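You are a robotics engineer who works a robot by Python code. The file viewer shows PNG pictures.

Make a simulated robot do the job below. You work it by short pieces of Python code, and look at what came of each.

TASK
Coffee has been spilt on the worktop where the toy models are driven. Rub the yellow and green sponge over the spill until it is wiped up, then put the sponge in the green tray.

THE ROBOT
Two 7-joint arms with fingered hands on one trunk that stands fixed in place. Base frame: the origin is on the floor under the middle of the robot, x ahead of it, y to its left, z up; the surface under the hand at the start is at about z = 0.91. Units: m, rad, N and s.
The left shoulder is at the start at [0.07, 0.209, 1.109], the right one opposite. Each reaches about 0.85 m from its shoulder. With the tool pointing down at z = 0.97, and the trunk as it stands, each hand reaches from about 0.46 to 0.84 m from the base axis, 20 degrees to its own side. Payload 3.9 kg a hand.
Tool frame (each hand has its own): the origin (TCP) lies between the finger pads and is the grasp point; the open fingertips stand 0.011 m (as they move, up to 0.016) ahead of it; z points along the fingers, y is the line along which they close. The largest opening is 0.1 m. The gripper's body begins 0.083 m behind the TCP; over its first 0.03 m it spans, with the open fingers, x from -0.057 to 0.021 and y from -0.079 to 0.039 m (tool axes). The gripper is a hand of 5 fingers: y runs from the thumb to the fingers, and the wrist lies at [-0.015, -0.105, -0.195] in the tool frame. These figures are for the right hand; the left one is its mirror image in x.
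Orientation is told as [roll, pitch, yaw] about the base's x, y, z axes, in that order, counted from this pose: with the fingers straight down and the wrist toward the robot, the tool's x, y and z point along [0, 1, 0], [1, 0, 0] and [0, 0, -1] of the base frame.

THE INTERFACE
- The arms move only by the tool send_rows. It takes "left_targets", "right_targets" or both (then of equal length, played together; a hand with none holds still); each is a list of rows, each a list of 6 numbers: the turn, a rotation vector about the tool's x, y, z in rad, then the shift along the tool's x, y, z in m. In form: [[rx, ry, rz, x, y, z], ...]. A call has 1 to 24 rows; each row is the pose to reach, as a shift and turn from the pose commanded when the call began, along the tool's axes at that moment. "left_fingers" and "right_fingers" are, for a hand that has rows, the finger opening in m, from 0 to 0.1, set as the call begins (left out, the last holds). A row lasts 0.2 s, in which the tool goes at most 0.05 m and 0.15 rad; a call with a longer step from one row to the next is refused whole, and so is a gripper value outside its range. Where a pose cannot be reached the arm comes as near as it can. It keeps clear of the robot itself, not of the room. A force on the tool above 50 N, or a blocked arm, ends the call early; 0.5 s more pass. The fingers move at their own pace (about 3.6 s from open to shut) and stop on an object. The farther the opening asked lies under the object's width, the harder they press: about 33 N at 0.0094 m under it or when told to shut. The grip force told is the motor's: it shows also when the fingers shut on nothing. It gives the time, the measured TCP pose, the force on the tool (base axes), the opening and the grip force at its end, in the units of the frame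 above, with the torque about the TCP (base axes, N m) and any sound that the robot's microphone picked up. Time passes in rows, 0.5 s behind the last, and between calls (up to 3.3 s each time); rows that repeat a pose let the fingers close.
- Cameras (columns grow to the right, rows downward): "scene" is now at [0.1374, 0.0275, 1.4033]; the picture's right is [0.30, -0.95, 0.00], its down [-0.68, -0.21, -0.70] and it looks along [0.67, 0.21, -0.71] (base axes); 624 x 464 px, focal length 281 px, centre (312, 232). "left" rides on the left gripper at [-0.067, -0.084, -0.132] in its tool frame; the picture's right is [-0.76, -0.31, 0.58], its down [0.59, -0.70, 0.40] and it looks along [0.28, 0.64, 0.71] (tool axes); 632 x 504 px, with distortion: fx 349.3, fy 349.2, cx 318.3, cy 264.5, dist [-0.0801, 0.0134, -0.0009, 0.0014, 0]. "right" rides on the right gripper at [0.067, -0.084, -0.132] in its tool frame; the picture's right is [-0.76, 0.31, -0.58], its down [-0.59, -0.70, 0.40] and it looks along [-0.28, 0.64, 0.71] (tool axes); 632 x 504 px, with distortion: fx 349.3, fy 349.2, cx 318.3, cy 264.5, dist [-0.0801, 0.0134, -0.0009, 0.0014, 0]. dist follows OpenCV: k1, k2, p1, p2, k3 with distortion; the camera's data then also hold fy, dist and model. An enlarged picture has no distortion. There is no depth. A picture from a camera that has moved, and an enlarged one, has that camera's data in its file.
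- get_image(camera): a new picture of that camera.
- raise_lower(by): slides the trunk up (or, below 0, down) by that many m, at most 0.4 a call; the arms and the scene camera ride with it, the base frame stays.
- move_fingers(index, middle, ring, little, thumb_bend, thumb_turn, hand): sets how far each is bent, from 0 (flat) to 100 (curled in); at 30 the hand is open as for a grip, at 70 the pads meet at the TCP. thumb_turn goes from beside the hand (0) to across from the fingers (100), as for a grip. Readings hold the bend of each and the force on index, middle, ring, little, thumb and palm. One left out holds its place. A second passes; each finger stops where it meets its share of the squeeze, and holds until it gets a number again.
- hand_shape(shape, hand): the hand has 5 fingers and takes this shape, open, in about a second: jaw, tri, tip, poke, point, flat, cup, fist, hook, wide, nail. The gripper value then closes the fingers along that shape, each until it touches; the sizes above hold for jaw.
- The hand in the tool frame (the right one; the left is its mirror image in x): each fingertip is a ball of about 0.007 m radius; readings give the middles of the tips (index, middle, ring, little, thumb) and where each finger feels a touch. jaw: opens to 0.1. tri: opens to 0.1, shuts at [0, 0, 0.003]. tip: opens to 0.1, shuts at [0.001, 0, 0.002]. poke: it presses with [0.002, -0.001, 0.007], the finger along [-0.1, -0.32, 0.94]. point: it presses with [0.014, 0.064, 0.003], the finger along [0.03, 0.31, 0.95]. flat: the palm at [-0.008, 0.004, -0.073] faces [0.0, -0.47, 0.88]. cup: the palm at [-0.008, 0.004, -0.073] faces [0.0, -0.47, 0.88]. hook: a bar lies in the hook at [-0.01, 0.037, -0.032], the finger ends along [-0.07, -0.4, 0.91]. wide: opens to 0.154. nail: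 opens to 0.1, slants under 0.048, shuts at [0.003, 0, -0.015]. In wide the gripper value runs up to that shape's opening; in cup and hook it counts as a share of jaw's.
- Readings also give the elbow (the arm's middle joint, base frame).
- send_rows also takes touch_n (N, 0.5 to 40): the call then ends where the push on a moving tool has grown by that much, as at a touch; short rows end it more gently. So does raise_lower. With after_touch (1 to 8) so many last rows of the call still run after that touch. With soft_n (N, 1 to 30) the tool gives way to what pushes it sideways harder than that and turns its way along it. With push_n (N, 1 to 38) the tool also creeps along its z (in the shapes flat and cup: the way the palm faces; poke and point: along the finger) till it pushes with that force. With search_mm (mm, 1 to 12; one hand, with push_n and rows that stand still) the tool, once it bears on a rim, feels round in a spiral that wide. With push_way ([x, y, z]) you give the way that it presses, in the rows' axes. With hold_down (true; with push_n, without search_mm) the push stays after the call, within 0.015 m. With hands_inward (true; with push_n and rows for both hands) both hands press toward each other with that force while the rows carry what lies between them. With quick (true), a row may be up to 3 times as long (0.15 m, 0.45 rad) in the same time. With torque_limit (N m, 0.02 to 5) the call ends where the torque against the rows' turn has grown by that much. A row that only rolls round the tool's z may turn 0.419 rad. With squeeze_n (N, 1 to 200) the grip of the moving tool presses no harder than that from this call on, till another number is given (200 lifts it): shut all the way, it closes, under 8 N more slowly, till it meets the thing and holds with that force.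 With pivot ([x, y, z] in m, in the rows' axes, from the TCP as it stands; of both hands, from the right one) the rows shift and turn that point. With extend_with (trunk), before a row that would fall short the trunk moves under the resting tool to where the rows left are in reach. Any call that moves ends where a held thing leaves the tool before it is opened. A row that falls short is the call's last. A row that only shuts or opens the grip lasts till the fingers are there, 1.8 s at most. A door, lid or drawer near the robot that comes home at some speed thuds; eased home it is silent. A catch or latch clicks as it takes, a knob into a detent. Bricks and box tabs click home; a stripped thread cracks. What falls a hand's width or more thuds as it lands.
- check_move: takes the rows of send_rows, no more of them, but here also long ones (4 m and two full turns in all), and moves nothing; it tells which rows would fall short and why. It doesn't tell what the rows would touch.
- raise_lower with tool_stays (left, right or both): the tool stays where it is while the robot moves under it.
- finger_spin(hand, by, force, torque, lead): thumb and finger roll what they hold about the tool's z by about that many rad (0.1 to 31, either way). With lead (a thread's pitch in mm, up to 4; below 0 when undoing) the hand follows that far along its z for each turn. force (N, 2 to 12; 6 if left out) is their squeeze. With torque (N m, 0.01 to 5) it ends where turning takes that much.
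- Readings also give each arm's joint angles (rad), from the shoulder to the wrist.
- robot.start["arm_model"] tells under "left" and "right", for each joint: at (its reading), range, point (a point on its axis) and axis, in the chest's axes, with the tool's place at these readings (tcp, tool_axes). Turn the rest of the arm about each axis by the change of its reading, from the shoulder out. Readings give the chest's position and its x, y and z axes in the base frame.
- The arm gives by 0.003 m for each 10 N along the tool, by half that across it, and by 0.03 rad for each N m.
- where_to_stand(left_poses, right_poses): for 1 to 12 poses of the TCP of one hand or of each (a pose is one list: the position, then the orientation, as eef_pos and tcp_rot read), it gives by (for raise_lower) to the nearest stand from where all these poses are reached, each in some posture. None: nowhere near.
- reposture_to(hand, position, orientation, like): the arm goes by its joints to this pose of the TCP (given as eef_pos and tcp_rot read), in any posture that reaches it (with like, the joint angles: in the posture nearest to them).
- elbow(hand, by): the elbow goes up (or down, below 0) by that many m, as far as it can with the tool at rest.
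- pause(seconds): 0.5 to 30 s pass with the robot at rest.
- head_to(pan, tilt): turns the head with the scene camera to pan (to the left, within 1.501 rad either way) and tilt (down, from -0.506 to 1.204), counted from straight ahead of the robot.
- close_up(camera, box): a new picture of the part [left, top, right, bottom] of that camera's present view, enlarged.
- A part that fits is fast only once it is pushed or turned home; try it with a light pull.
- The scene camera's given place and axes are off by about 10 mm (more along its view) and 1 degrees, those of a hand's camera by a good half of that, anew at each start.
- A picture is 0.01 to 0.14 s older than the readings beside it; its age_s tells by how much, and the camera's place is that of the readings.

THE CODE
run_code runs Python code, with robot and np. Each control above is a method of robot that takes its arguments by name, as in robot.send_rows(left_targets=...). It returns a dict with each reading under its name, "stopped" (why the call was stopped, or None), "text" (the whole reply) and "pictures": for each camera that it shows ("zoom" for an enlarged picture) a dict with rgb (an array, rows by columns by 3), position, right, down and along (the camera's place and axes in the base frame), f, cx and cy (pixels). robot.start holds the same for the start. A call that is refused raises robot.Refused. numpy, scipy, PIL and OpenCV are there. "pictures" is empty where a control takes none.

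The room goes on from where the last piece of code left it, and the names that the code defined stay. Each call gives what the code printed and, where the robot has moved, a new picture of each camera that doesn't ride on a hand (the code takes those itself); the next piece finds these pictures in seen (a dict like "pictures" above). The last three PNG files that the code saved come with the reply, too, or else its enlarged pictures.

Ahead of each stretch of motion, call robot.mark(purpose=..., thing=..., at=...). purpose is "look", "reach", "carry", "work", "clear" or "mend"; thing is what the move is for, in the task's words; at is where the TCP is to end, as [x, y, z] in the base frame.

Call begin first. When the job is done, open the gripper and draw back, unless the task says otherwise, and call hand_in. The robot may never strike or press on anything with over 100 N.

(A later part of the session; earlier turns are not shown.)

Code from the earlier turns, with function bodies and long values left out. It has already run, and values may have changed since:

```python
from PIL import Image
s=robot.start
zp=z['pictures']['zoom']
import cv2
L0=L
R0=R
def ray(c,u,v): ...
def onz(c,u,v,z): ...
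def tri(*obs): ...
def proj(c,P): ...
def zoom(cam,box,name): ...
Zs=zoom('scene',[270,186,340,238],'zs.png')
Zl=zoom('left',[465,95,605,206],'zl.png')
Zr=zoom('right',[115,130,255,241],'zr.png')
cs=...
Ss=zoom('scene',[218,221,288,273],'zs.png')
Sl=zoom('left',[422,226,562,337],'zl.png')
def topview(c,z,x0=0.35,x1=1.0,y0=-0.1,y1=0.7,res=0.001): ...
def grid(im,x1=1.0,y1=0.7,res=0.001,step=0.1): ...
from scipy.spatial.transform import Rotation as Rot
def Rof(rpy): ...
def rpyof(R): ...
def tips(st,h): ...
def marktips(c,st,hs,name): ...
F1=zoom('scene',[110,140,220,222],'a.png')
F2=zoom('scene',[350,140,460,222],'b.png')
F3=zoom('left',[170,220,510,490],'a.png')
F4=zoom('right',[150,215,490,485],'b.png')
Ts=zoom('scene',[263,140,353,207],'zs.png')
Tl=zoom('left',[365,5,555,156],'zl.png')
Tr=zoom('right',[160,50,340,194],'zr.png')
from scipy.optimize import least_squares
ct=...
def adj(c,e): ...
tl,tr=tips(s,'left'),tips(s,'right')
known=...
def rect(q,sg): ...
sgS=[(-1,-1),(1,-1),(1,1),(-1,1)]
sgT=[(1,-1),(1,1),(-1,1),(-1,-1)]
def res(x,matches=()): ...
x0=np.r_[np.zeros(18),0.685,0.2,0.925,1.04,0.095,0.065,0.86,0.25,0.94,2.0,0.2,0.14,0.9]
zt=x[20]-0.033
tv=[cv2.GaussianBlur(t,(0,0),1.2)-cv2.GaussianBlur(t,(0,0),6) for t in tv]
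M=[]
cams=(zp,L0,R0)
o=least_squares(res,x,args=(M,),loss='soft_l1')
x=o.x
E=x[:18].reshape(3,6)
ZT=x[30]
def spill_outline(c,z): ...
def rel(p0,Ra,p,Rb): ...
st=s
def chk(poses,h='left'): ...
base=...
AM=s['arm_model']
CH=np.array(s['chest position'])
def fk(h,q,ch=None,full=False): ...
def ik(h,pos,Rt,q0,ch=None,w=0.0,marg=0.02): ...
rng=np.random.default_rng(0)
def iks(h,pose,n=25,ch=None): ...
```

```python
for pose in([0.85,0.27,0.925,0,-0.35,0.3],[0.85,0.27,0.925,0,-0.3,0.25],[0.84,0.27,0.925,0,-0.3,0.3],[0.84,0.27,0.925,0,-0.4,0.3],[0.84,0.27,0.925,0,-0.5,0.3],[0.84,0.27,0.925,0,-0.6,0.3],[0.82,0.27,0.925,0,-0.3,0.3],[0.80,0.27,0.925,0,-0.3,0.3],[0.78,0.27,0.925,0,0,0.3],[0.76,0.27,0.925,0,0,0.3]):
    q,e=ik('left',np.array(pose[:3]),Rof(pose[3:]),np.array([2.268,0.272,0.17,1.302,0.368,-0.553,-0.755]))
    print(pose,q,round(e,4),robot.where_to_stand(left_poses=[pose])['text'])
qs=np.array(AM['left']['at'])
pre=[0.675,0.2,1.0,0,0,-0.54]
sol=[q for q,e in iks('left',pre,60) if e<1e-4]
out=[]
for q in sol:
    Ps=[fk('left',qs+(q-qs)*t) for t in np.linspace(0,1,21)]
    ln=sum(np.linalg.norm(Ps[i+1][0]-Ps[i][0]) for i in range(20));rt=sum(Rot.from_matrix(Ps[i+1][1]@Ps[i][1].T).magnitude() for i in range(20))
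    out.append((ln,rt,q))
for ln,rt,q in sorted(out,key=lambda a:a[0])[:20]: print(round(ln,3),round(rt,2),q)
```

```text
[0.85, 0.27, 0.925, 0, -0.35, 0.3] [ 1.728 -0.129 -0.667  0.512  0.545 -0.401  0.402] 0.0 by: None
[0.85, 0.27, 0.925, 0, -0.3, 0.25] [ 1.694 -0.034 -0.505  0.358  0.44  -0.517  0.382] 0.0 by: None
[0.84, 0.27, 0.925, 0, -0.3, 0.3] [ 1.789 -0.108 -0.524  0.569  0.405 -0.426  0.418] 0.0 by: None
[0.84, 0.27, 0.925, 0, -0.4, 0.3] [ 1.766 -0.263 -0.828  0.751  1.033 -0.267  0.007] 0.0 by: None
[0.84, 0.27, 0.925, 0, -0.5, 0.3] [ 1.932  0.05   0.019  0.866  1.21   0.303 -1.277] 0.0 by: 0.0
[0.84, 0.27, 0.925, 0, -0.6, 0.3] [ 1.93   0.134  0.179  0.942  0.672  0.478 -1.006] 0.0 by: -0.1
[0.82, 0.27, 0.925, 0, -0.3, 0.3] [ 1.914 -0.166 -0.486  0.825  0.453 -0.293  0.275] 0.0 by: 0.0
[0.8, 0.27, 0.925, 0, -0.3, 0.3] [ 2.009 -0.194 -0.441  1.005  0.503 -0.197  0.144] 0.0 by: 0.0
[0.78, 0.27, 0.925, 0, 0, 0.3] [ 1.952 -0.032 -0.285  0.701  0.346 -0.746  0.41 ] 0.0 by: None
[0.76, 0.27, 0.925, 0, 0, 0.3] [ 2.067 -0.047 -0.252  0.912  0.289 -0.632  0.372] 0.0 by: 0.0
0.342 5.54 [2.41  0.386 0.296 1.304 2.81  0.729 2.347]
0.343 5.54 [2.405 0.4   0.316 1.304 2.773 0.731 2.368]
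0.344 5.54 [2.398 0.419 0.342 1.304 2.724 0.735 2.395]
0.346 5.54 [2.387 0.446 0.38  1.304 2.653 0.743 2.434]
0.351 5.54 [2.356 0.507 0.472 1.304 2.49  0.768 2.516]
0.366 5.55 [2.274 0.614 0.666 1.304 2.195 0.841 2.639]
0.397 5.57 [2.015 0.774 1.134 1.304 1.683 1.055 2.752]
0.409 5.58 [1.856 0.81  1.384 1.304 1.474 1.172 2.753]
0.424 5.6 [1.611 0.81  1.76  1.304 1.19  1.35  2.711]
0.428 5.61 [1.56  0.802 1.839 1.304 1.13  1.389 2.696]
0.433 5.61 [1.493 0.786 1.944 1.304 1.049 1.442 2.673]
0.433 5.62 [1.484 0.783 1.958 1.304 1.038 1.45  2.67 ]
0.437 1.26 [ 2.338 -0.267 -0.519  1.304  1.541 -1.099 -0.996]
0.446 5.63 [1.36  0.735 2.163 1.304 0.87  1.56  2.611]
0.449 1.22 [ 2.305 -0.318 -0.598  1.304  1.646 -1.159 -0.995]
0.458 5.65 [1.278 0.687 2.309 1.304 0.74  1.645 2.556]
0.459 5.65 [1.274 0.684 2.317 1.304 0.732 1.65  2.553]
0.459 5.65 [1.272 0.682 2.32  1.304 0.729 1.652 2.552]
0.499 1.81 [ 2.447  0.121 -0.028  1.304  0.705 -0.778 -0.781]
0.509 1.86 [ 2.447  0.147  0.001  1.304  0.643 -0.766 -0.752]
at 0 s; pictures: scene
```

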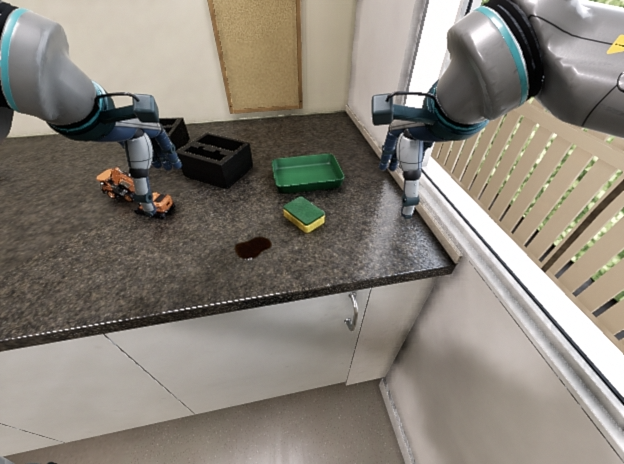

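```python
def chk(poses,h='left'):
    p0=np.array(st[h+'_eef_pos']);Ra=Rof(st[h+'_tcp_rot'])
    r=robot.check_move(**{h+'_targets':[[float(v) for v in rel(p0,Ra,q[:3],Rof(q[3:]))] for q in poses]});print(poses[-1],r['text'].split('\n')[0]);return r
for pose in([0.85,0.27,0.925,0,-0.35,0.3],[0.85,0.27,0.925,0,-0.3,0.25],[0.84,0.27,0.925,0,-0.3,0.3],[0.84,0.27,0.925,0,-0.25,0.3],[0.86,0.26,0.925,0,-0.4,0.3],[0.86,0.26,0.925,0,-0.3,0.3],[0.85,0.27,0.98,0,-0.3,0.3],[0.84,0.27,0.925,0,0,0.3]):
    chk([[0.6,0.32,1.05,0,0,0.34],pose])
r=chk([[0.55,0.33,1.02,0,0,0.34],[0.62,0.25,1.0,0,0,0],[0.683,0.194,1.0,0,0,-0.54],[0.683,0.194,0.913,0,0,-0.54]])
print({k:v for k,v in r.items() if k!='pictures'})
```

```text
[0.85, 0.27, 0.925, 0, -0.35, 0.3] every row is in reach
[0.85, 0.27, 0.925, 0, -0.3, 0.25] every row is in reach
[0.84, 0.27, 0.925, 0, -0.3, 0.3] every row is in reach
[0.84, 0.27, 0.925, 0, -0.25, 0.3] every row is in reach
[0.86, 0.26, 0.925, 0, -0.4, 0.3] every row is in reach
[0.86, 0.26, 0.925, 0, -0.3, 0.3] left hand would fall short: row 2 (row 2: the arm is stretched; short by 0.011 m and 0.017 rad; no clear posture reaches the last pose from here; with extend_with the robot looks for a place from which the rows are in reach)
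[0.85, 0.27, 0.98, 0, -0.3, 0.3] every row is in reach
[0.84, 0.27, 0.925, 0, 0, 0.3] left hand would fall short: row 2 (row 2: joint 7 at its end (1 is at the shoulder); short by 0.046 m and 0.0 rad; no clear posture reaches the last pose from here; with extend_with the robot looks for a place from which the rows are in reach)
[0.683, 0.194, 0.913, 0, 0, -0.54] left hand would fall short: row 3, 4 (row 3: joint 7 at its end (1 is at the shoulder); short by 0.048 m and 0.297 rad; another posture of the arm reaches the last pose; with extend_with the robot looks for a place from which the rows are in reach)
{'stopped': None, 'text': 'left hand would fall short: row 3, 4 (row 3: joint 7 at its end (1 is at the shoulder); short by 0.048 m and 0.297 rad; another posture of the arm reaches the last pose; with extend_with the robot looks for a place from which the rows are in reach)\nleft fingertips at the last pose, as now bent (base frame): [[0.727, 0.16, 0.913], [0.738, 0.174, 0.909], [0.747, 0.188, 0.913], [0.752, 0.203, 0.934], [0.633, 0.223, 0.91]]', 'left hand would fall short': 'row 3, 4 (row 3: joint 7 at its end (1 is at the shoulder); short by 0.048 m and 0.297 rad; another posture of the arm reaches the last pose; with extend_with the robot looks for a place from which the rows are in reach)', 'left fingertips at the last pose, as now bent (base frame)': [[0.727, 0.16, 0.913], [0.738, 0.174, 0.909], [0.747, 0.188, 0.913], [0.752, 0.203, 0.934], [0.633, 0.223, 0.91]]}
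at 0 s; pictures: scene
```

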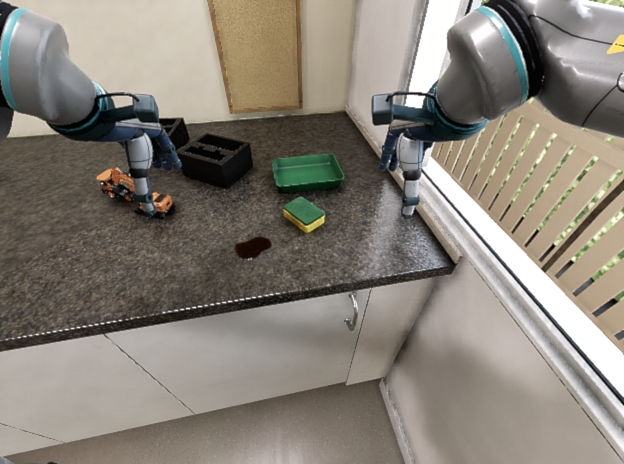

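```python
for dz in(0.08,0,-0.1,-0.2):
    for pt in(0,-0.12):
        q,e=ik('left',np.array([0.683,0.194,0.913]),Rof([0,pt,-0.54]),np.array([1.9,0.75,1.0,1.3,1.5,1.0,-2.9]),ch=CH+[0,0,dz]);print(dz,pt,q,round(e,4))
for zpre in (1.0,1.03):
  pre=[0.675,0.2,zpre,0,0,-0.54]
  for q0 in([2.338,-0.267,-0.519,1.304,1.541,-1.099,-0.996],[2.447,0.121,-0.028,1.304,0.705,-0.778,-0.781],[2.4,0.4,0.32,1.3,0.05,-0.7,-0.5],[2.27,0.61,0.67,1.3,-0.5,-0.8,-0.2],[1.937,0.725,0.988,1.302,-0.92,-0.805,0.078]):
    q,e=ik('left',np.array(pre[:3]),Rof(pre[3:]),np.array(q0),w=0.002);print(q,e)
    for t in np.linspace(0,1,7):
        P,Rq,pts,_=fk('left',qs+(q-qs)*t,full=True);print('    ',P,rpyof(Rq),pts[3])
```

```text
0.08 0 [ 1.92   0.679  0.78   1.427  1.571  0.459 -2.982] 0.0256
0.08 -0.12 [ 1.892  0.745  0.804  1.457  1.571  0.337 -2.982] 0.0169
0 0 [ 2.097  0.713  0.775  1.509  1.571  0.582 -2.982] 0.0335
0 -0.12 [ 2.078  0.779  0.79   1.543  1.571  0.468 -2.982] 0.0238
-0.1 0 [ 2.277  0.731  0.802  1.549  1.571  0.738 -2.982] 0.0479
-0.1 -0.12 [ 2.266  0.795  0.813  1.585  1.571  0.635 -2.982] 0.0368
-0.2 0 [ 2.41   0.724  0.859  1.524  1.571  0.884 -2.982] 0.0663
-0.2 -0.12 [ 2.402  0.783  0.872  1.559  1.571  0.793 -2.982] 0.0539
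[ 2.338 -0.267 -0.519  1.304  1.541 -1.099 -0.996] 1.4409238853770537e-08
     [0.438 0.349 1.146] [-0.    -0.     0.338] [0.098 0.491 1.161]
     [0.539 0.349 1.108] [ 0.106 -0.129  0.326] [0.129 0.466 1.227]
     [0.618 0.345 1.059] [ 0.137 -0.24   0.253] [0.168 0.422 1.277]
     [0.672 0.339 1.019] [ 0.124 -0.312  0.127] [0.21  0.365 1.308]
     [0.702 0.318 0.999] [ 0.093 -0.319 -0.055] [0.248 0.296 1.319]
     [0.705 0.271 0.997] [ 0.052 -0.226 -0.287] [0.277 0.222 1.311]
     [0.675 0.2   1.   ] [-0.    0.   -0.54] [0.29  0.146 1.286]
[ 2.447  0.121 -0.029  1.304  0.705 -0.778 -0.781] 9.31578308506853e-09
     [0.438 0.349 1.146] [-0.    -0.     0.338] [0.098 0.491 1.161]
     [0.543 0.369 1.153] [ 0.05  -0.268  0.415] [0.121 0.473 1.214]
     [0.634 0.361 1.157] [ 0.06  -0.503  0.341] [0.151 0.443 1.257]
     [0.7   0.325 1.145] [ 0.081 -0.63   0.127] [0.184 0.403 1.289]
     [0.731 0.271 1.109] [ 0.099 -0.588 -0.156] [0.218 0.356 1.309]
     [0.721 0.222 1.053] [ 0.064 -0.368 -0.394] [0.249 0.302 1.315]
     [0.675 0.2   1.   ] [-0.    0.   -0.54] [0.275 0.244 1.309]
[ 2.412  0.378  0.286  1.304  0.066 -0.728 -0.43 ] 3.023121103856997e-06
     [0.438 0.349 1.146] [-0.    -0.     0.338] [0.098 0.491 1.161]
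     [0.549 0.385 1.18 ] [-0.014 -0.371  0.5  ] [0.118 0.477 1.204]
     [0.641 0.378 1.217] [-0.07  -0.697  0.463] [0.144 0.455 1.24 ]
     [0.707 0.324 1.225] [-0.041 -0.874  0.187] [0.175 0.426 1.267]
     [0.737 0.248 1.18 ] [ 0.049 -0.8   -0.211] [0.208 0.391 1.285]
     [0.723 0.197 1.091] [ 0.035 -0.479 -0.466] [0.241 0.351 1.294]
     [0.675 0.2   1.   ] [ 0.   -0.   -0.54] [0.271 0.307 1.292]
[ 2.291  0.597  0.63   1.304 -0.466 -0.826 -0.089] 3.902178088421554e-06
     [0.438 0.349 1.146] [-0.    -0.     0.338] [0.098 0.491 1.161]
     [0.554 0.398 1.205] [-0.083 -0.467  0.571] [0.116 0.481 1.195]
     [0.643 0.388 1.271] [-0.24  -0.865  0.587] [0.141 0.465 1.223]
     [0.702 0.315 1.293] [-0.203 -1.08   0.243] [0.171 0.444 1.243]
     [0.727 0.223 1.235] [ 0.008 -0.961 -0.314] [0.204 0.418 1.256]
     [0.715 0.175 1.117] [-0.    -0.548 -0.553] [0.238 0.389 1.26 ]
     [0.675 0.2   1.   ] [-0.   -0.   -0.54] [0.272 0.356 1.254]
[ 2.082  0.748  1.021  1.304 -0.82  -1.003  0.134] 7.953208260879733e-06
     [0.438 0.349 1.146] [-0.    -0.     0.338] [0.098 0.491 1.161]
     [0.559 0.405 1.226] [-0.138 -0.545  0.61 ] [0.116 0.483 1.188]
     [0.64  0.387 1.315] [-0.388 -0.991  0.672] [0.141 0.47  1.209]
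     [0.69  0.297 1.341] [-0.309 -1.226  0.237] [0.172 0.454 1.223]
     [0.71  0.199 1.269] [ 0.039 -1.051 -0.478] [0.207 0.434 1.227]
     [0.702 0.159 1.132] [-0.01  -0.573 -0.645] [0.242 0.411 1.222]
     [0.675 0.2   1.   ] [ 0.   -0.   -0.54] [0.276 0.386 1.207]
[ 2.372 -0.265 -0.533  1.27   1.514 -1.156 -0.918] 5.716512830038106e-06
     [0.438 0.349 1.146] [-0.    -0.     0.338] [0.098 0.491 1.161]
     [0.542 0.351 1.112] [ 0.097 -0.145  0.337] [0.128 0.466 1.227]
     [0.624 0.349 1.069] [ 0.119 -0.271  0.267] [0.166 0.423 1.278]
     [0.68  0.343 1.036] [ 0.102 -0.354  0.138] [0.206 0.365 1.31 ]
     [0.709 0.32  1.023] [ 0.072 -0.362 -0.054] [0.243 0.297 1.323]
     [0.709 0.27  1.025] [ 0.039 -0.253 -0.293] [0.271 0.223 1.316]
     [0.675 0.2   1.03 ] [ 0.   -0.   -0.54] [0.284 0.147 1.293]
[ 2.482  0.108 -0.041  1.27   0.706 -0.854 -0.715] 5.816406132700031e-06
     [0.438 0.349 1.146] [-0.    -0.     0.338] [0.098 0.491 1.161]
     [0.546 0.37  1.158] [ 0.04  -0.282  0.421] [0.121 0.473 1.215]
     [0.637 0.363 1.167] [ 0.039 -0.53   0.35 ] [0.149 0.442 1.259]
     [0.704 0.325 1.162] [ 0.057 -0.664  0.13 ] [0.181 0.402 1.292]
     [0.734 0.269 1.131] [ 0.081 -0.62  -0.165] [0.214 0.353 1.313]
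     [0.722 0.22  1.079] [ 0.053 -0.386 -0.406] [0.244 0.299 1.321]
     [0.675 0.2   1.03 ] [ 0.   -0.   -0.54] [0.268 0.24  1.317]
[ 2.449  0.368  0.289  1.269  0.085 -0.806 -0.387] 7.219162671635744e-06
     [0.438 0.349 1.146] [-0.    -0.     0.338] [0.098 0.491 1.161]
     [0.55  0.386 1.185] [-0.024 -0.384  0.503] [0.117 0.477 1.205]
     [0.643 0.378 1.229] [-0.094 -0.72   0.469] [0.143 0.455 1.241]
     [0.708 0.321 1.243] [-0.066 -0.902  0.185] [0.172 0.426 1.27 ]
     [0.736 0.244 1.202] [ 0.037 -0.823 -0.23 ] [0.204 0.39  1.29 ]
     [0.722 0.194 1.116] [ 0.027 -0.49  -0.483] [0.236 0.349 1.3  ]
     [0.675 0.2   1.03 ] [ 0.   -0.   -0.54] [0.265 0.304 1.3  ]
[ 2.324  0.587  0.648  1.269 -0.43  -0.904 -0.067] 6.699863020560257e-06
     [0.438 0.349 1.146] [-0.    -0.     0.338] [0.098 0.491 1.161]
     [0.555 0.398 1.211] [-0.094 -0.478  0.571] [0.116 0.481 1.196]
     [0.643 0.387 1.284] [-0.265 -0.883  0.592] [0.14  0.464 1.224]
     [0.7   0.311 1.311] [-0.226 -1.102  0.239] [0.169 0.443 1.246]
     [0.723 0.219 1.257] [ 0.006 -0.978 -0.341] [0.201 0.417 1.26 ]
     [0.712 0.173 1.143] [-0.003 -0.555 -0.572] [0.235 0.387 1.266]
     [0.675 0.2   1.03 ] [ 0.   -0.   -0.54] [0.268 0.353 1.262]
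[ 2.119  0.732  1.04   1.269 -0.774 -1.075  0.147] 1.244731747141588e-05
     [0.438 0.349 1.146] [-0.    -0.     0.338] [0.098 0.491 1.161]
     [0.559 0.404 1.232] [-0.148 -0.555  0.608] [0.116 0.483 1.189]
     [0.639 0.384 1.328] [-0.413 -1.006  0.678] [0.14  0.47  1.211]
     [0.685 0.293 1.358] [-0.327 -1.245  0.229] [0.171 0.453 1.226]
     [0.704 0.195 1.291] [ 0.049 -1.063 -0.512] [0.205 0.432 1.232]
     [0.698 0.157 1.158] [-0.008 -0.577 -0.663] [0.24  0.408 1.229]
     [0.675 0.2   1.03 ] [ 0.   -0.   -0.54] [0.275 0.382 1.216]
at 0 s; pictures: none, as the robot has not moved
```

```python
def show(r):
    global st
    st=r
    print('stopped:',r['stopped'],'t',r.get('time_s'))
    for k,v in r.items():
        if k in('text','pictures','stopped','time_s') or k.startswith('right_') or k in('chest axes','head pan, tilt'): continue
        print(' ',k,v)
robot.mark(purpose='reach',thing='yellow and green sponge',at=[0.682,0.194,0.914])
r=robot.reposture_to(hand='left',position=[0.682,0.194,1.0],orientation=[0,0,-0.54],like=[2.43,0.15,0.0,1.27,0.64,-0.78,-0.74])
show(r)
L1=robot.get_image(camera='left')['pictures']['left'];Image.fromarray(L1['rgb']).save('l.png')
R1=robot.get_image(camera='right')['pictures']['right'];Image.fromarray(R1['rgb']).save('r.png')
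s1=r
```

```text
stopped: None t 3.9
  left_eef_pos [0.6817, 0.1934, 0.9994]
  left_tcp_rot [0.0, -0.001, -0.543]
  left_force [-0.5, 0.8, 0.4]
  left_moment [-0.02, -0.03, 0.01]
  left_opening 0.1
  left_finger_force 0.0
  left_shape jaw
  left_bend [30.0, 30.0, 30.0, 30.0, 30.0, 98.0]
  left_finger forces [0.0, 0.1, 0.0, 0.1, 0.0, 0.1]
  left_fingertips [[-0.0061, 0.0555, 0.0], [0.0116, 0.0577, 0.0036], [0.028, 0.0581, 0.0006], [0.0431, 0.0534, -0.0212], [-0.0007, -0.0574, 0.0033]]
  left_joint angles [2.424, 0.15, 0.026, 1.274, 0.613, -0.766, -0.724]
  left_elbow [0.2796, 0.2515, 1.3062]
  trunk travel left (down, up) [-0.751, 0.089]
  chest position [-0.0007, -0.0008, 1.1088]
at 4 s; pictures: scene, l.png, r.png
```

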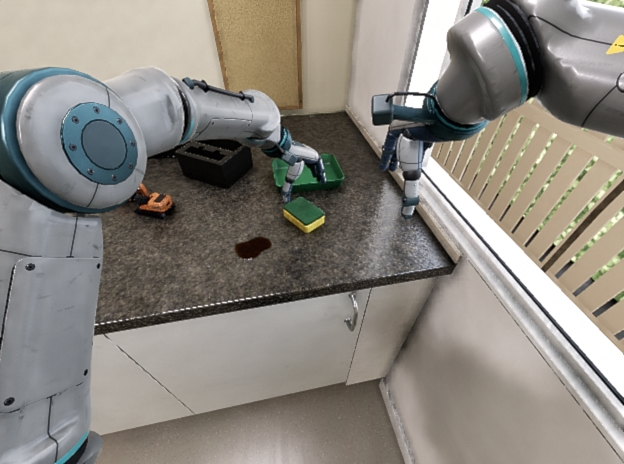

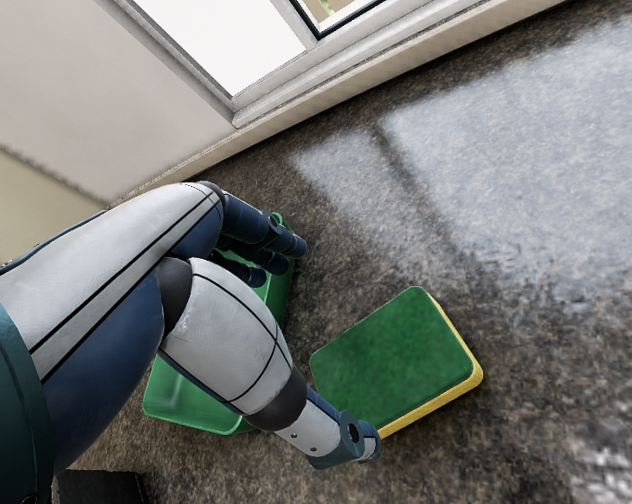

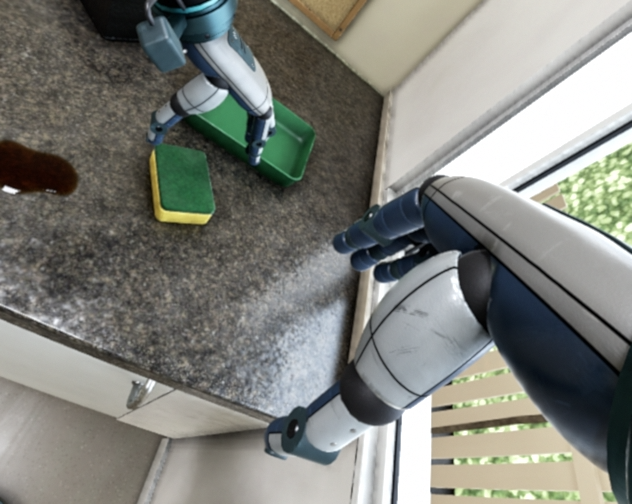

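```python
Z1=zoom('left',[285,270,505,445],'zl.png')
Z2=zoom('right',[130,100,290,228],'zr.png');marktips(adj(Z2,E[2]),s1,['left'],'zr.png')
Z3=zoom('scene',[260,160,350,227],'zs.png');marktips(adj(Z3,E[0]),s1,['left'],'zs.png')
def adjL(c,e,stt):
    D=Rof(stt['left_tcp_rot'])@Rof(s['left_tcp_rot']).T
    return adj(c,np.r_[D@e[:3],D@e[3:]])
for P in rect(x[18:24],sgS): print(proj(adjL(Z1,E[1],s1),P))
```

```text
left 486.3 238.9 22.2
left 477.0 202.1 21.7
left 472.4 155.5 21.5
left 479.5 67.6 22.2
left 93.4 148.5 26.5
left 440.8 140.5 19.4
left 411.3 125.5 19.0
left 381.8 99.5 18.9
left 344.8 36.5 19.1
left 188.0 273.6 20.8
(np.float64(513.9602983538387), np.float64(289.56474529328864))
(np.float64(138.6243452495489), np.float64(503.51728910673245))
(np.float64(58.34121776495584), np.float64(252.26257780555665))
(np.float64(356.7708168464143), np.float64(47.76932209311242))
at 4 s; pictures: zl.png, zr.png, zs.png
```

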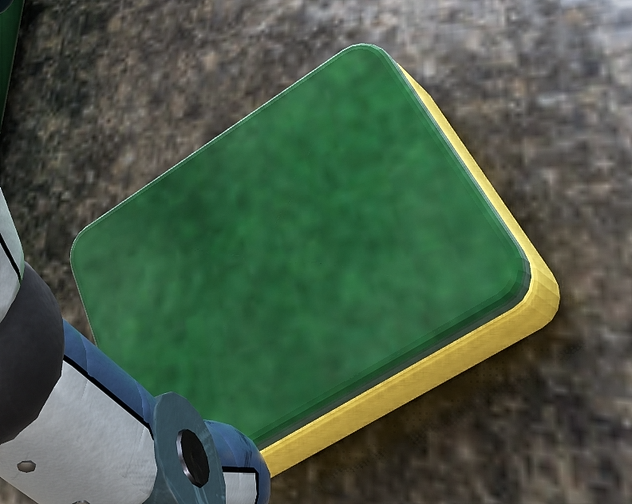

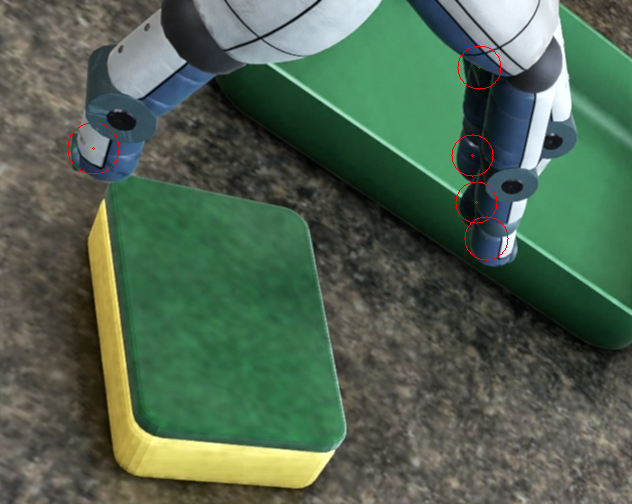

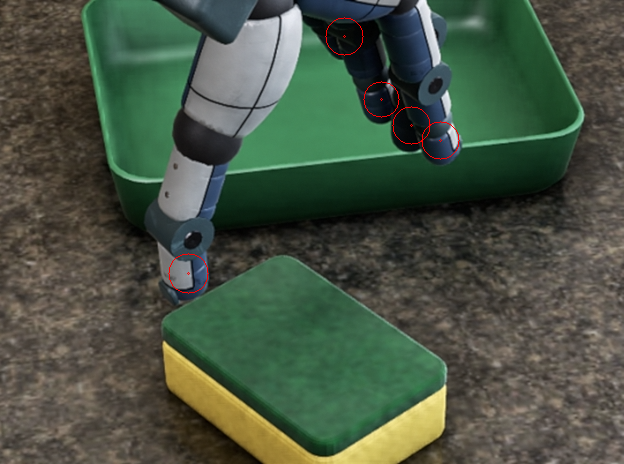

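```python
t1=tips(s1,'left')
def res2(x):
    E=x[:18].reshape(3,6);r=list(res(x,M));Q=rect(x[18:24],sgS);c=adjL(Z1,E[1],s1)
    for i,uv in((0,(530,281)),(2,(64,242)),(3,(367,32))): r+=list((np.array(proj(c,Q[i]))-uv)/4)
    r+=list((np.array(proj(adj(Z2,E[2]),t1[0]))-(491,245))/3)
    for i,uv in enumerate([(441,145),(411,132),(380,105)]): r+=list((np.array(proj(adj(Z3,E[0]),t1[i]))-uv)/3)
    return np.array(r)
o=least_squares(res2,x,loss='soft_l1');x=o.x
np.set_printoptions(precision=4)
print(x[:18].reshape(3,6),x[18:24],x[24:30],x[30],o.cost)
print(np.sqrt(np.diag(np.linalg.inv(o.jac.T@o.jac)))[18:])
E=x[:18].reshape(3,6)
print(tri((adj(Zs,E[0]),331,419),(adj(Zl,E[1]),472,396),(adj(Zr,E[2]),207,409)))
ZT=x[30]
for k,c in((0,Ss),(1,Sl)):
    O=spill_outline(adj(c,E[k]),ZT);print(O.min(0),O.max(0),cv2.minAreaRect((O[:,:2]*1000).astype(np.float32)))
chk([[0.682,0.194,0.915,0,0,-0.54],[0.65,0.22,0.96,0,0,-0.54],[0.55,0.28,0.915,0,0,-0.54],[0.49,0.33,0.915,0,0,-0.54],[0.6,0.24,0.915,0,0,-0.54],[0.65,0.25,0.99,0,0,-0.3],[0.75,0.27,1.0,0,-0.15,0],[0.85,0.27,0.98,0,-0.33,0.3],[0.85,0.27,0.925,0,-0.33,0.3]])
```

```text
[[ 0.0183 -0.0045  0.0023 -0.0015 -0.0052 -0.0186]
 [-0.0063 -0.0038  0.0068 -0.0038 -0.0062 -0.0011]
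 [-0.0075  0.0011  0.0035  0.0016 -0.0027 -0.0097]] [0.6772 0.1975 0.936  1.0297 0.0952 0.064 ] [0.8597 0.2454 0.9376 2.0607 0.2007 0.1472] 0.9041596287929182 15.835686513307603
[0.0022 0.0008 0.0024 0.006  0.0008 0.0007 0.0039 0.0013 0.0029 0.0057 0.0017 0.0019 0.003 ]
(array([0.6278, 0.1737, 0.9048]), [0.0005694245919786259, 0.0009998571014962433, 0.0004500240497087429])
[0.5076 0.2435 0.9042] [0.5847 0.3266 0.9042] ((545.6131591796875, 281.17657470703125), (61.820369720458984, 85.12019348144531), 44.9117431640625)
[0.5072 0.2444 0.9042] [0.5841 0.3261 0.9042] ((545.01025390625, 280.6663818359375), (62.179073333740234, 85.225830078125), 44.130123138427734)
[0.85, 0.27, 0.925, 0, -0.33, 0.3] every row is in reach
at 4 s; pictures: scene
```

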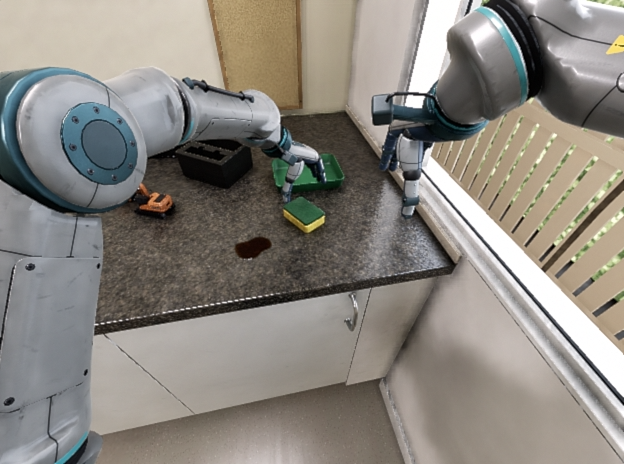

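```python
def rows_for(poses,start=None):
    start=start if start is not None else list(st['left_eef_pos'])+list(st['left_tcp_rot'])
    p0=np.array(start[:3]);Ra=Rof(start[3:])
    return [[float(v) for v in rel(p0,Ra,q[:3],Rof(q[3:]))] for q in poses]
def cur(): return np.array(list(st['left_eef_pos'])+list(st['left_tcp_rot']))
def line(a,b,n):
    a=np.array(a,float);b=np.array(b,float);t=np.arange(1,n+1)/n;t=t*t*(3-2*t)
    return [a+(b-a)*k for k in t]
def pics():
    out=[]
    for c in('left','right'):
        P=robot.get_image(camera=c)['pictures'][c];Image.fromarray(P['rgb']).save(c+'.png');out.append(P)
    return out
pre=[0.682,0.194,1.0,0,0,-0.54];G=[0.674,0.1925,0.928,0,0,-0.54]
robot.mark(purpose='reach',thing='yellow and green sponge',at=G[:3])
r=robot.send_rows(left_targets=rows_for(line(pre,G,6),pre),left_fingers=0.085);show(r)
L2=robot.get_image(camera='left')['pictures']['left'];Image.fromarray(L2['rgb']).save('l.png')
Z2b=zoom('right',[115,110,275,238],'zr.png')
Z3b=zoom('scene',[260,170,350,237],'zs.png')
```

```text
stopped: None t 5.3
  left_eef_pos [0.6746, 0.1928, 0.9276]
  left_tcp_rot [0.0, -0.003, -0.543]
  left_force [0.6, 0.2, -0.6]
  left_moment [0.0, 0.03, 0.0]
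  left_opening 0.0859
  left_finger_force 0.1
  left_shape jaw
  left_bend [36.0, 36.0, 36.0, 36.0, 36.0, 98.0]
  left_finger forces [0.0, 0.1, 0.1, 0.0, 0.1, 0.0]
  left_fingertips [[-0.006, 0.0493, 0.0018], [0.0106, 0.0497, 0.0043], [0.0267, 0.05, 0.0013], [0.0433, 0.0484, -0.0173], [0.0002, -0.0512, 0.0028]]
  left_joint angles [2.337, 0.199, 0.075, 1.36, 0.583, -0.574, -0.874]
  left_elbow [0.2949, 0.2618, 1.2819]
  left joints allow a turn about the tool's z of [1.047, -0.698]
  trunk travel left (down, up) [-0.751, 0.089]
  chest position [-0.0007, -0.0005, 1.1088]
at 5 s; pictures: scene, l.png, zr.png, zs.png
```

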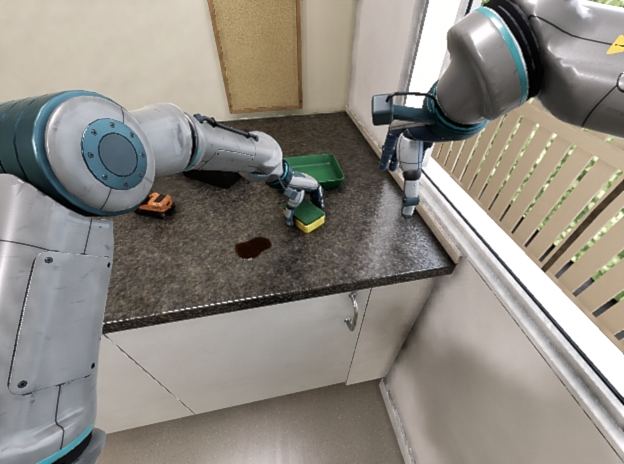

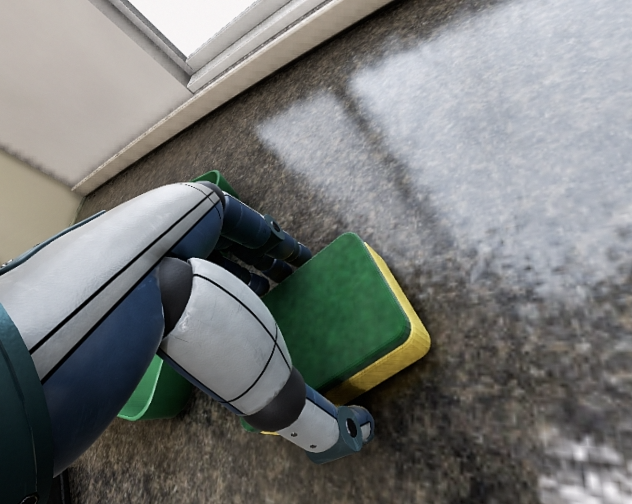

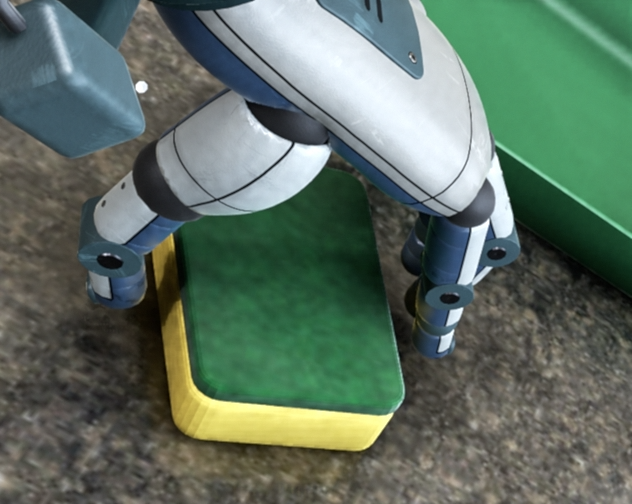

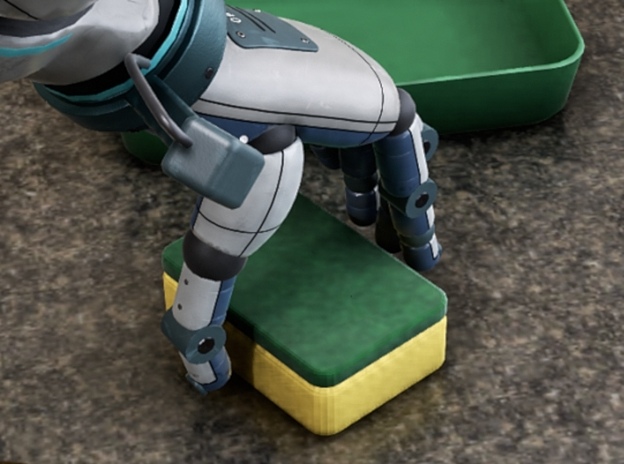

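```python
s2=st
Z4=zoom('left',[230,220,470,411],'zl.png')
c=adjL(Z4,E[1],s2);im=Z4['rgb'].copy()
for dz in(0,-0.031):
    Q=rect(x[18:24],sgS)+[0,0,dz];uv=np.array([proj(c,P) for P in Q]);print(uv)
    cv2.polylines(im,[uv.astype(np.int32)],True,(255,0,0),1)
Image.fromarray(im).save('zl.png')
```

```text
[[467.2854 291.574 ]
 [ 30.9265 571.122 ]
 [-13.8737 282.6917]
 [314.2794  25.8053]]
[[535.0091 338.9251]
 [140.9787 578.4914]
 [ 80.3637 316.7451]
 [384.7852  92.5567]]
at 5 s; pictures: zl.png
```

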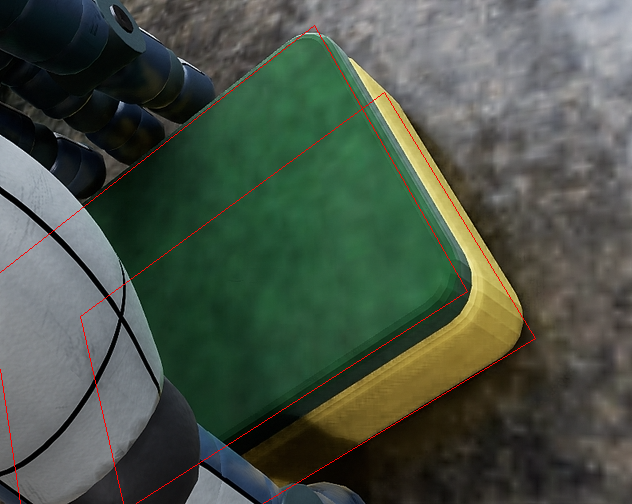

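```python
G2=[0.674,0.1925,0.924,0,0,-0.54]
robot.mark(purpose='reach',thing='yellow and green sponge',at=G2[:3])
r=robot.send_rows(left_targets=rows_for(line(G,G2,2)+[np.array(G2)]*5,G),left_fingers=0.045,squeeze_n=16);show(r)
L3=robot.get_image(camera='left')['pictures']['left'];Image.fromarray(L3['rgb']).save('l.png')
Z2b=zoom('right',[115,110,275,238],'zr.png')
Z3b=zoom('scene',[260,170,350,237],'zs.png')
s3=st
```

```text
stopped: None t 7.2
  left_eef_pos [0.6743, 0.1919, 0.9248]
  left_tcp_rot [-0.002, -0.003, -0.543]
  left_force [0.5, 0.6, -0.3]
  left_mean force [0.2, 0.05, 0.43]
  left_moment [0.0, 0.0, 0.02]
  left_opening 0.0358
  left_finger_force 2.3
  left_shape jaw
  left_bend [58.0, 58.0, 60.0, 62.0, 55.0, 100.0]
  left_finger forces [0.0, 0.1, 0.0, 0.1, 0.1, 0.0]
  left_fingertips [[-0.0057, 0.0226, 0.0039], [0.011, 0.0218, 0.004], [0.028, 0.0202, 0.0013], [0.0432, 0.0187, -0.0107], [-0.0021, -0.0298, 0.0034]]
  left_joint angles [2.33, 0.202, 0.077, 1.361, 0.581, -0.567, -0.881]
  left_elbow [0.2952, 0.2639, 1.2844]
  left joints allow a turn about the tool's z of [1.047, -0.698]
  trunk travel left (down, up) [-0.751, 0.089]
  chest position [-0.0007, -0.0006, 1.1088]
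at 7 s; pictures: scene, l.png, zr.png, zs.png
```

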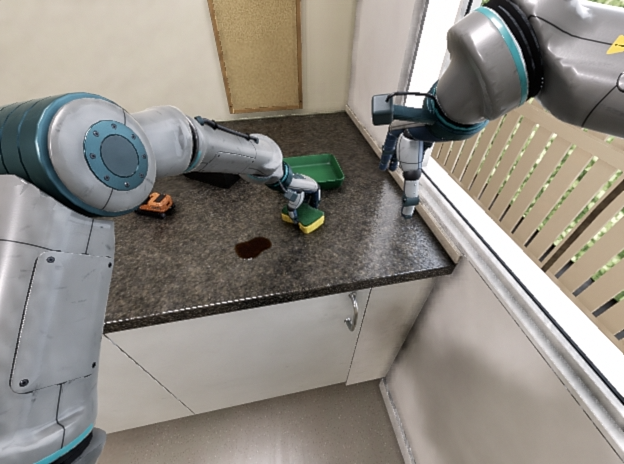

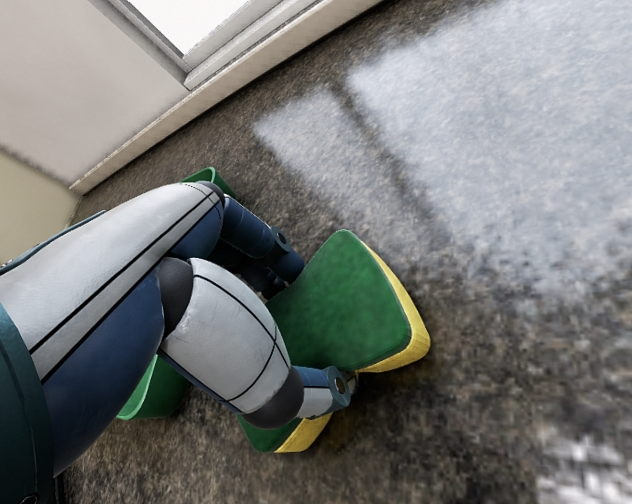

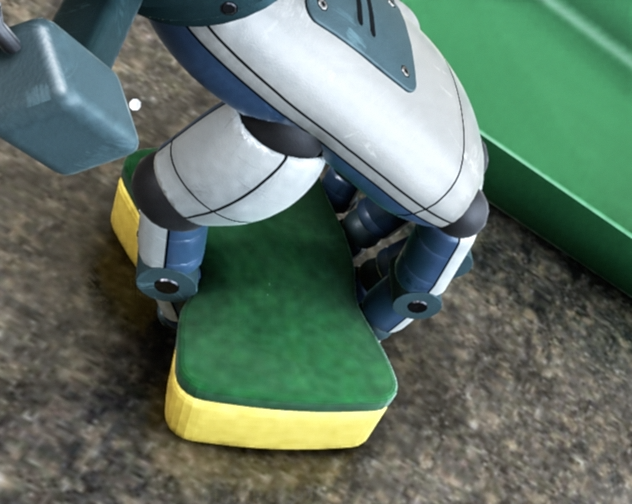

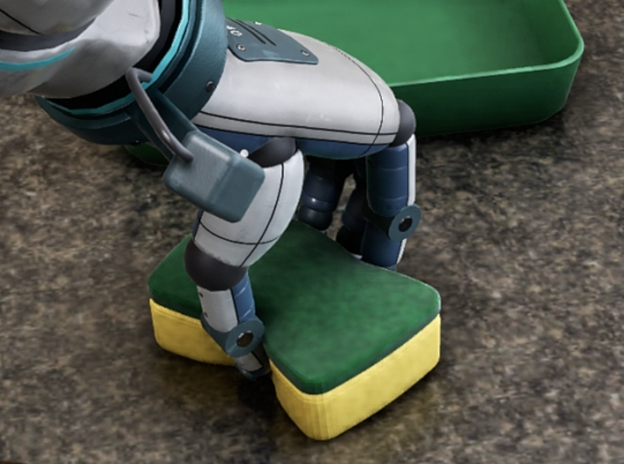

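```python
r=robot.get_image(camera='left');print(r['text']);Image.fromarray(r['pictures']['left']['rgb']).save('l.png')
Z2b=zoom('right',[115,110,275,238],'zr.png')
```

```text
taken
at 7 s; pictures: l.png, zr.png
```

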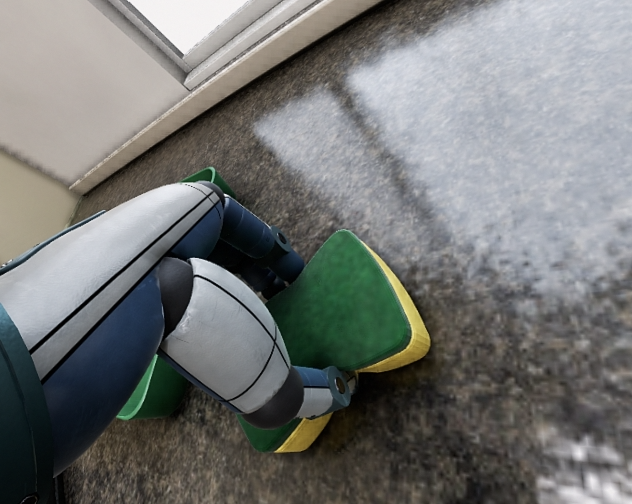

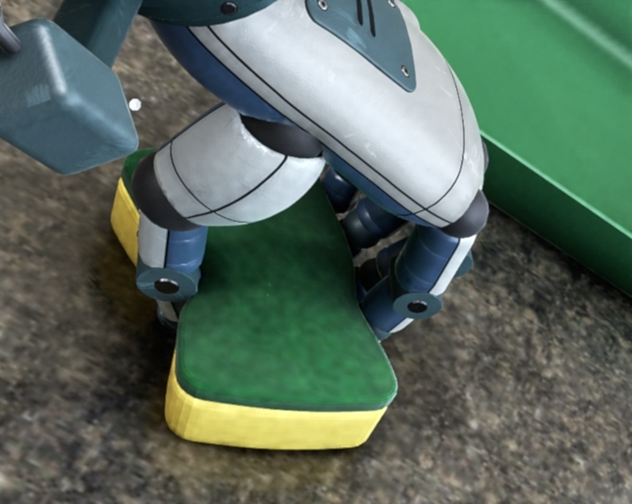

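```python
ZT=0.9045
O=spill_outline(adj(Sl,E[1]),ZT)
ang=np.radians(-38);U=np.array([np.cos(ang),np.sin(ang),0]);V=np.array([-np.sin(ang),np.cos(ang),0])
a_,b_=O@U,O@V;print(a_.min(),a_.max(),b_.min(),b_.max())
SC=U*(a_.min()+a_.max())/2+V*(b_.min()+b_.max())/2;print(SC)
YAW=-0.6
def W(a,b,z):
    P=SC+a*U+b*V-Rof([0,0,YAW])@np.array([0.006,-0.003,0]);return np.array([P[0],P[1],z,0,0,YAW])
A=W(0.075,0,0.9215);print(A)
g=np.array(G2);poses=[]
for f,h in((0,0.008),(0.06,0.02),(0.25,0.03),(0.5,0.033),(0.75,0.03),(0.94,0.02),(1,0.01),(1,0.004),(1,0),(1,0),(1,0),(1,0)):
    q=g+(A-g)*f;q[2]+=h;poses.append(q)
robot.mark(purpose='carry',thing='yellow and green sponge',at=[float(v) for v in A[:3]])
r=robot.send_rows(left_targets=rows_for(poses,G2));show(r)
def look():
    P=robot.get_image(camera='left')['pictures']['left'];Image.fromarray(P['rgb']).save('l.png')
    return P,zoom('right',[0,90,190,241],'zr.png'),zoom('scene',[195,185,325,282],'zs.png')
K4=look();s4=st
```

```text
0.21473718851224027 0.29880625145787254 0.5270145370442137 0.5914804038119147
[0.5466 0.2826 0.    ]
[ 0.6048  0.2298  0.9215  0.      0.     -0.6   ]
stopped: None t 9.8
  left_eef_pos [0.6043, 0.229, 0.9239]
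  left_tcp_rot [-0.001, -0.002, -0.596]
  left_force [-0.9, 1.7, 3.2]
  left_mean force [-0.09, 0.94, 4.33]
  left_moment [0.08, 0.11, 0.01]
  left_opening 0.0347
  left_finger_force 0.6
  left_shape jaw
  left_bend [56.0, 58.0, 61.0, 64.0, 50.0, 99.0]
  left_finger forces [0.1, 0.1, 0.1, 0.0, 0.0, 0.1]
  left_fingertips [[-0.0056, 0.0227, 0.004], [0.0115, 0.0203, 0.0039], [0.0283, 0.0167, 0.0001], [0.0419, 0.0165, -0.0111], [-0.001, -0.0365, 0.0041]]
  left_joint angles [2.527, 0.379, 0.037, 1.667, 0.496, -0.483, -1.052]
  left_elbow [0.2491, 0.3137, 1.3108]
  left joints allow a turn about the tool's z of [1.745, -0.698]
  trunk travel left (down, up) [-0.751, 0.089]
  chest position [-0.0008, -0.001, 1.1088]
at 10 s; pictures: scene, l.png, zr.png, zs.png
```

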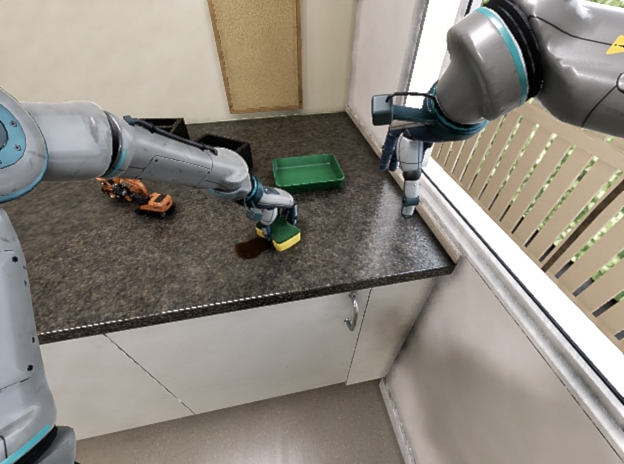

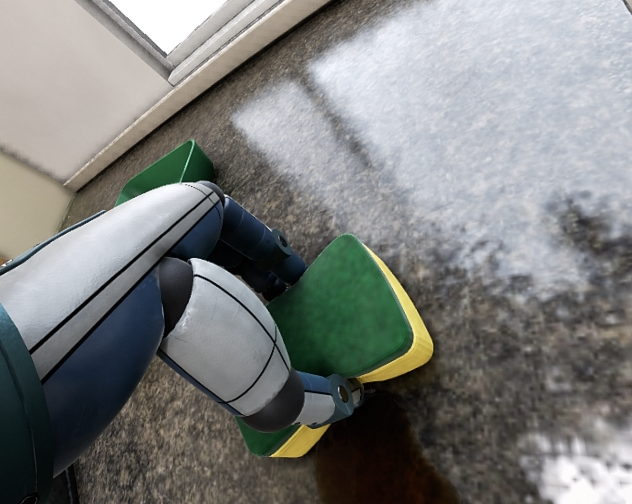

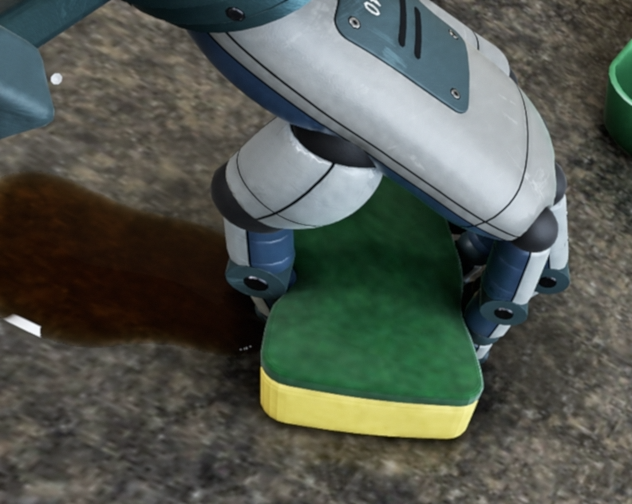

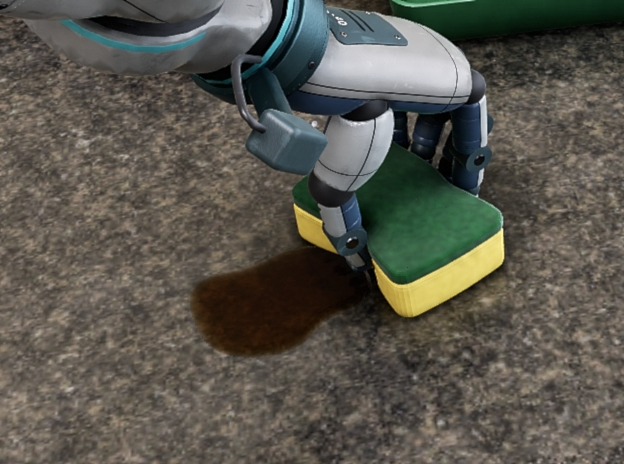

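```python
z0=A[2]
poses=line(A,W(-0.055,0,z0),12)+line(W(-0.055,0,z0),W(0.07,0,z0),12)
robot.mark(purpose='work',thing='coffee spill',at=[float(v) for v in poses[-1][:3]])
r=robot.send_rows(left_targets=rows_for(poses,A),left_fingers=0.04,push_n=4);show(r)
K5=look();s5=st
```

```text
stopped: None t 15.1
  left_eef_pos [0.5997, 0.2346, 0.922]
  left_tcp_rot [0.0, 0.002, -0.6]
  left_force [-1.2, 0.7, 4.4]
  left_moment [0.06, 0.07, -0.01]
  left_opening 0.0389
  left_finger_force 0.9
  left_shape jaw
  left_bend [55.0, 58.0, 59.0, 63.0, 52.0, 100.0]
  left_finger forces [0.1, 0.0, 0.1, 0.0, 0.0, 0.1]
  left_fingertips [[-0.0061, 0.0255, 0.0048], [0.0108, 0.0224, 0.0046], [0.0273, 0.0194, 0.0013], [0.0434, 0.0189, -0.0124], [-0.0017, -0.0338, 0.0028]]
  left_joint angles [2.538, 0.403, 0.04, 1.682, 0.445, -0.48, -1.028]
  left_elbow [0.2451, 0.3204, 1.3107]
  left joints allow a turn about the tool's z of [1.745, -0.873]
  trunk travel left (down, up) [-0.751, 0.089]
  chest position [-0.001, -0.0008, 1.1088]
at 15 s; pictures: scene, l.png, zr.png, zs.png
```

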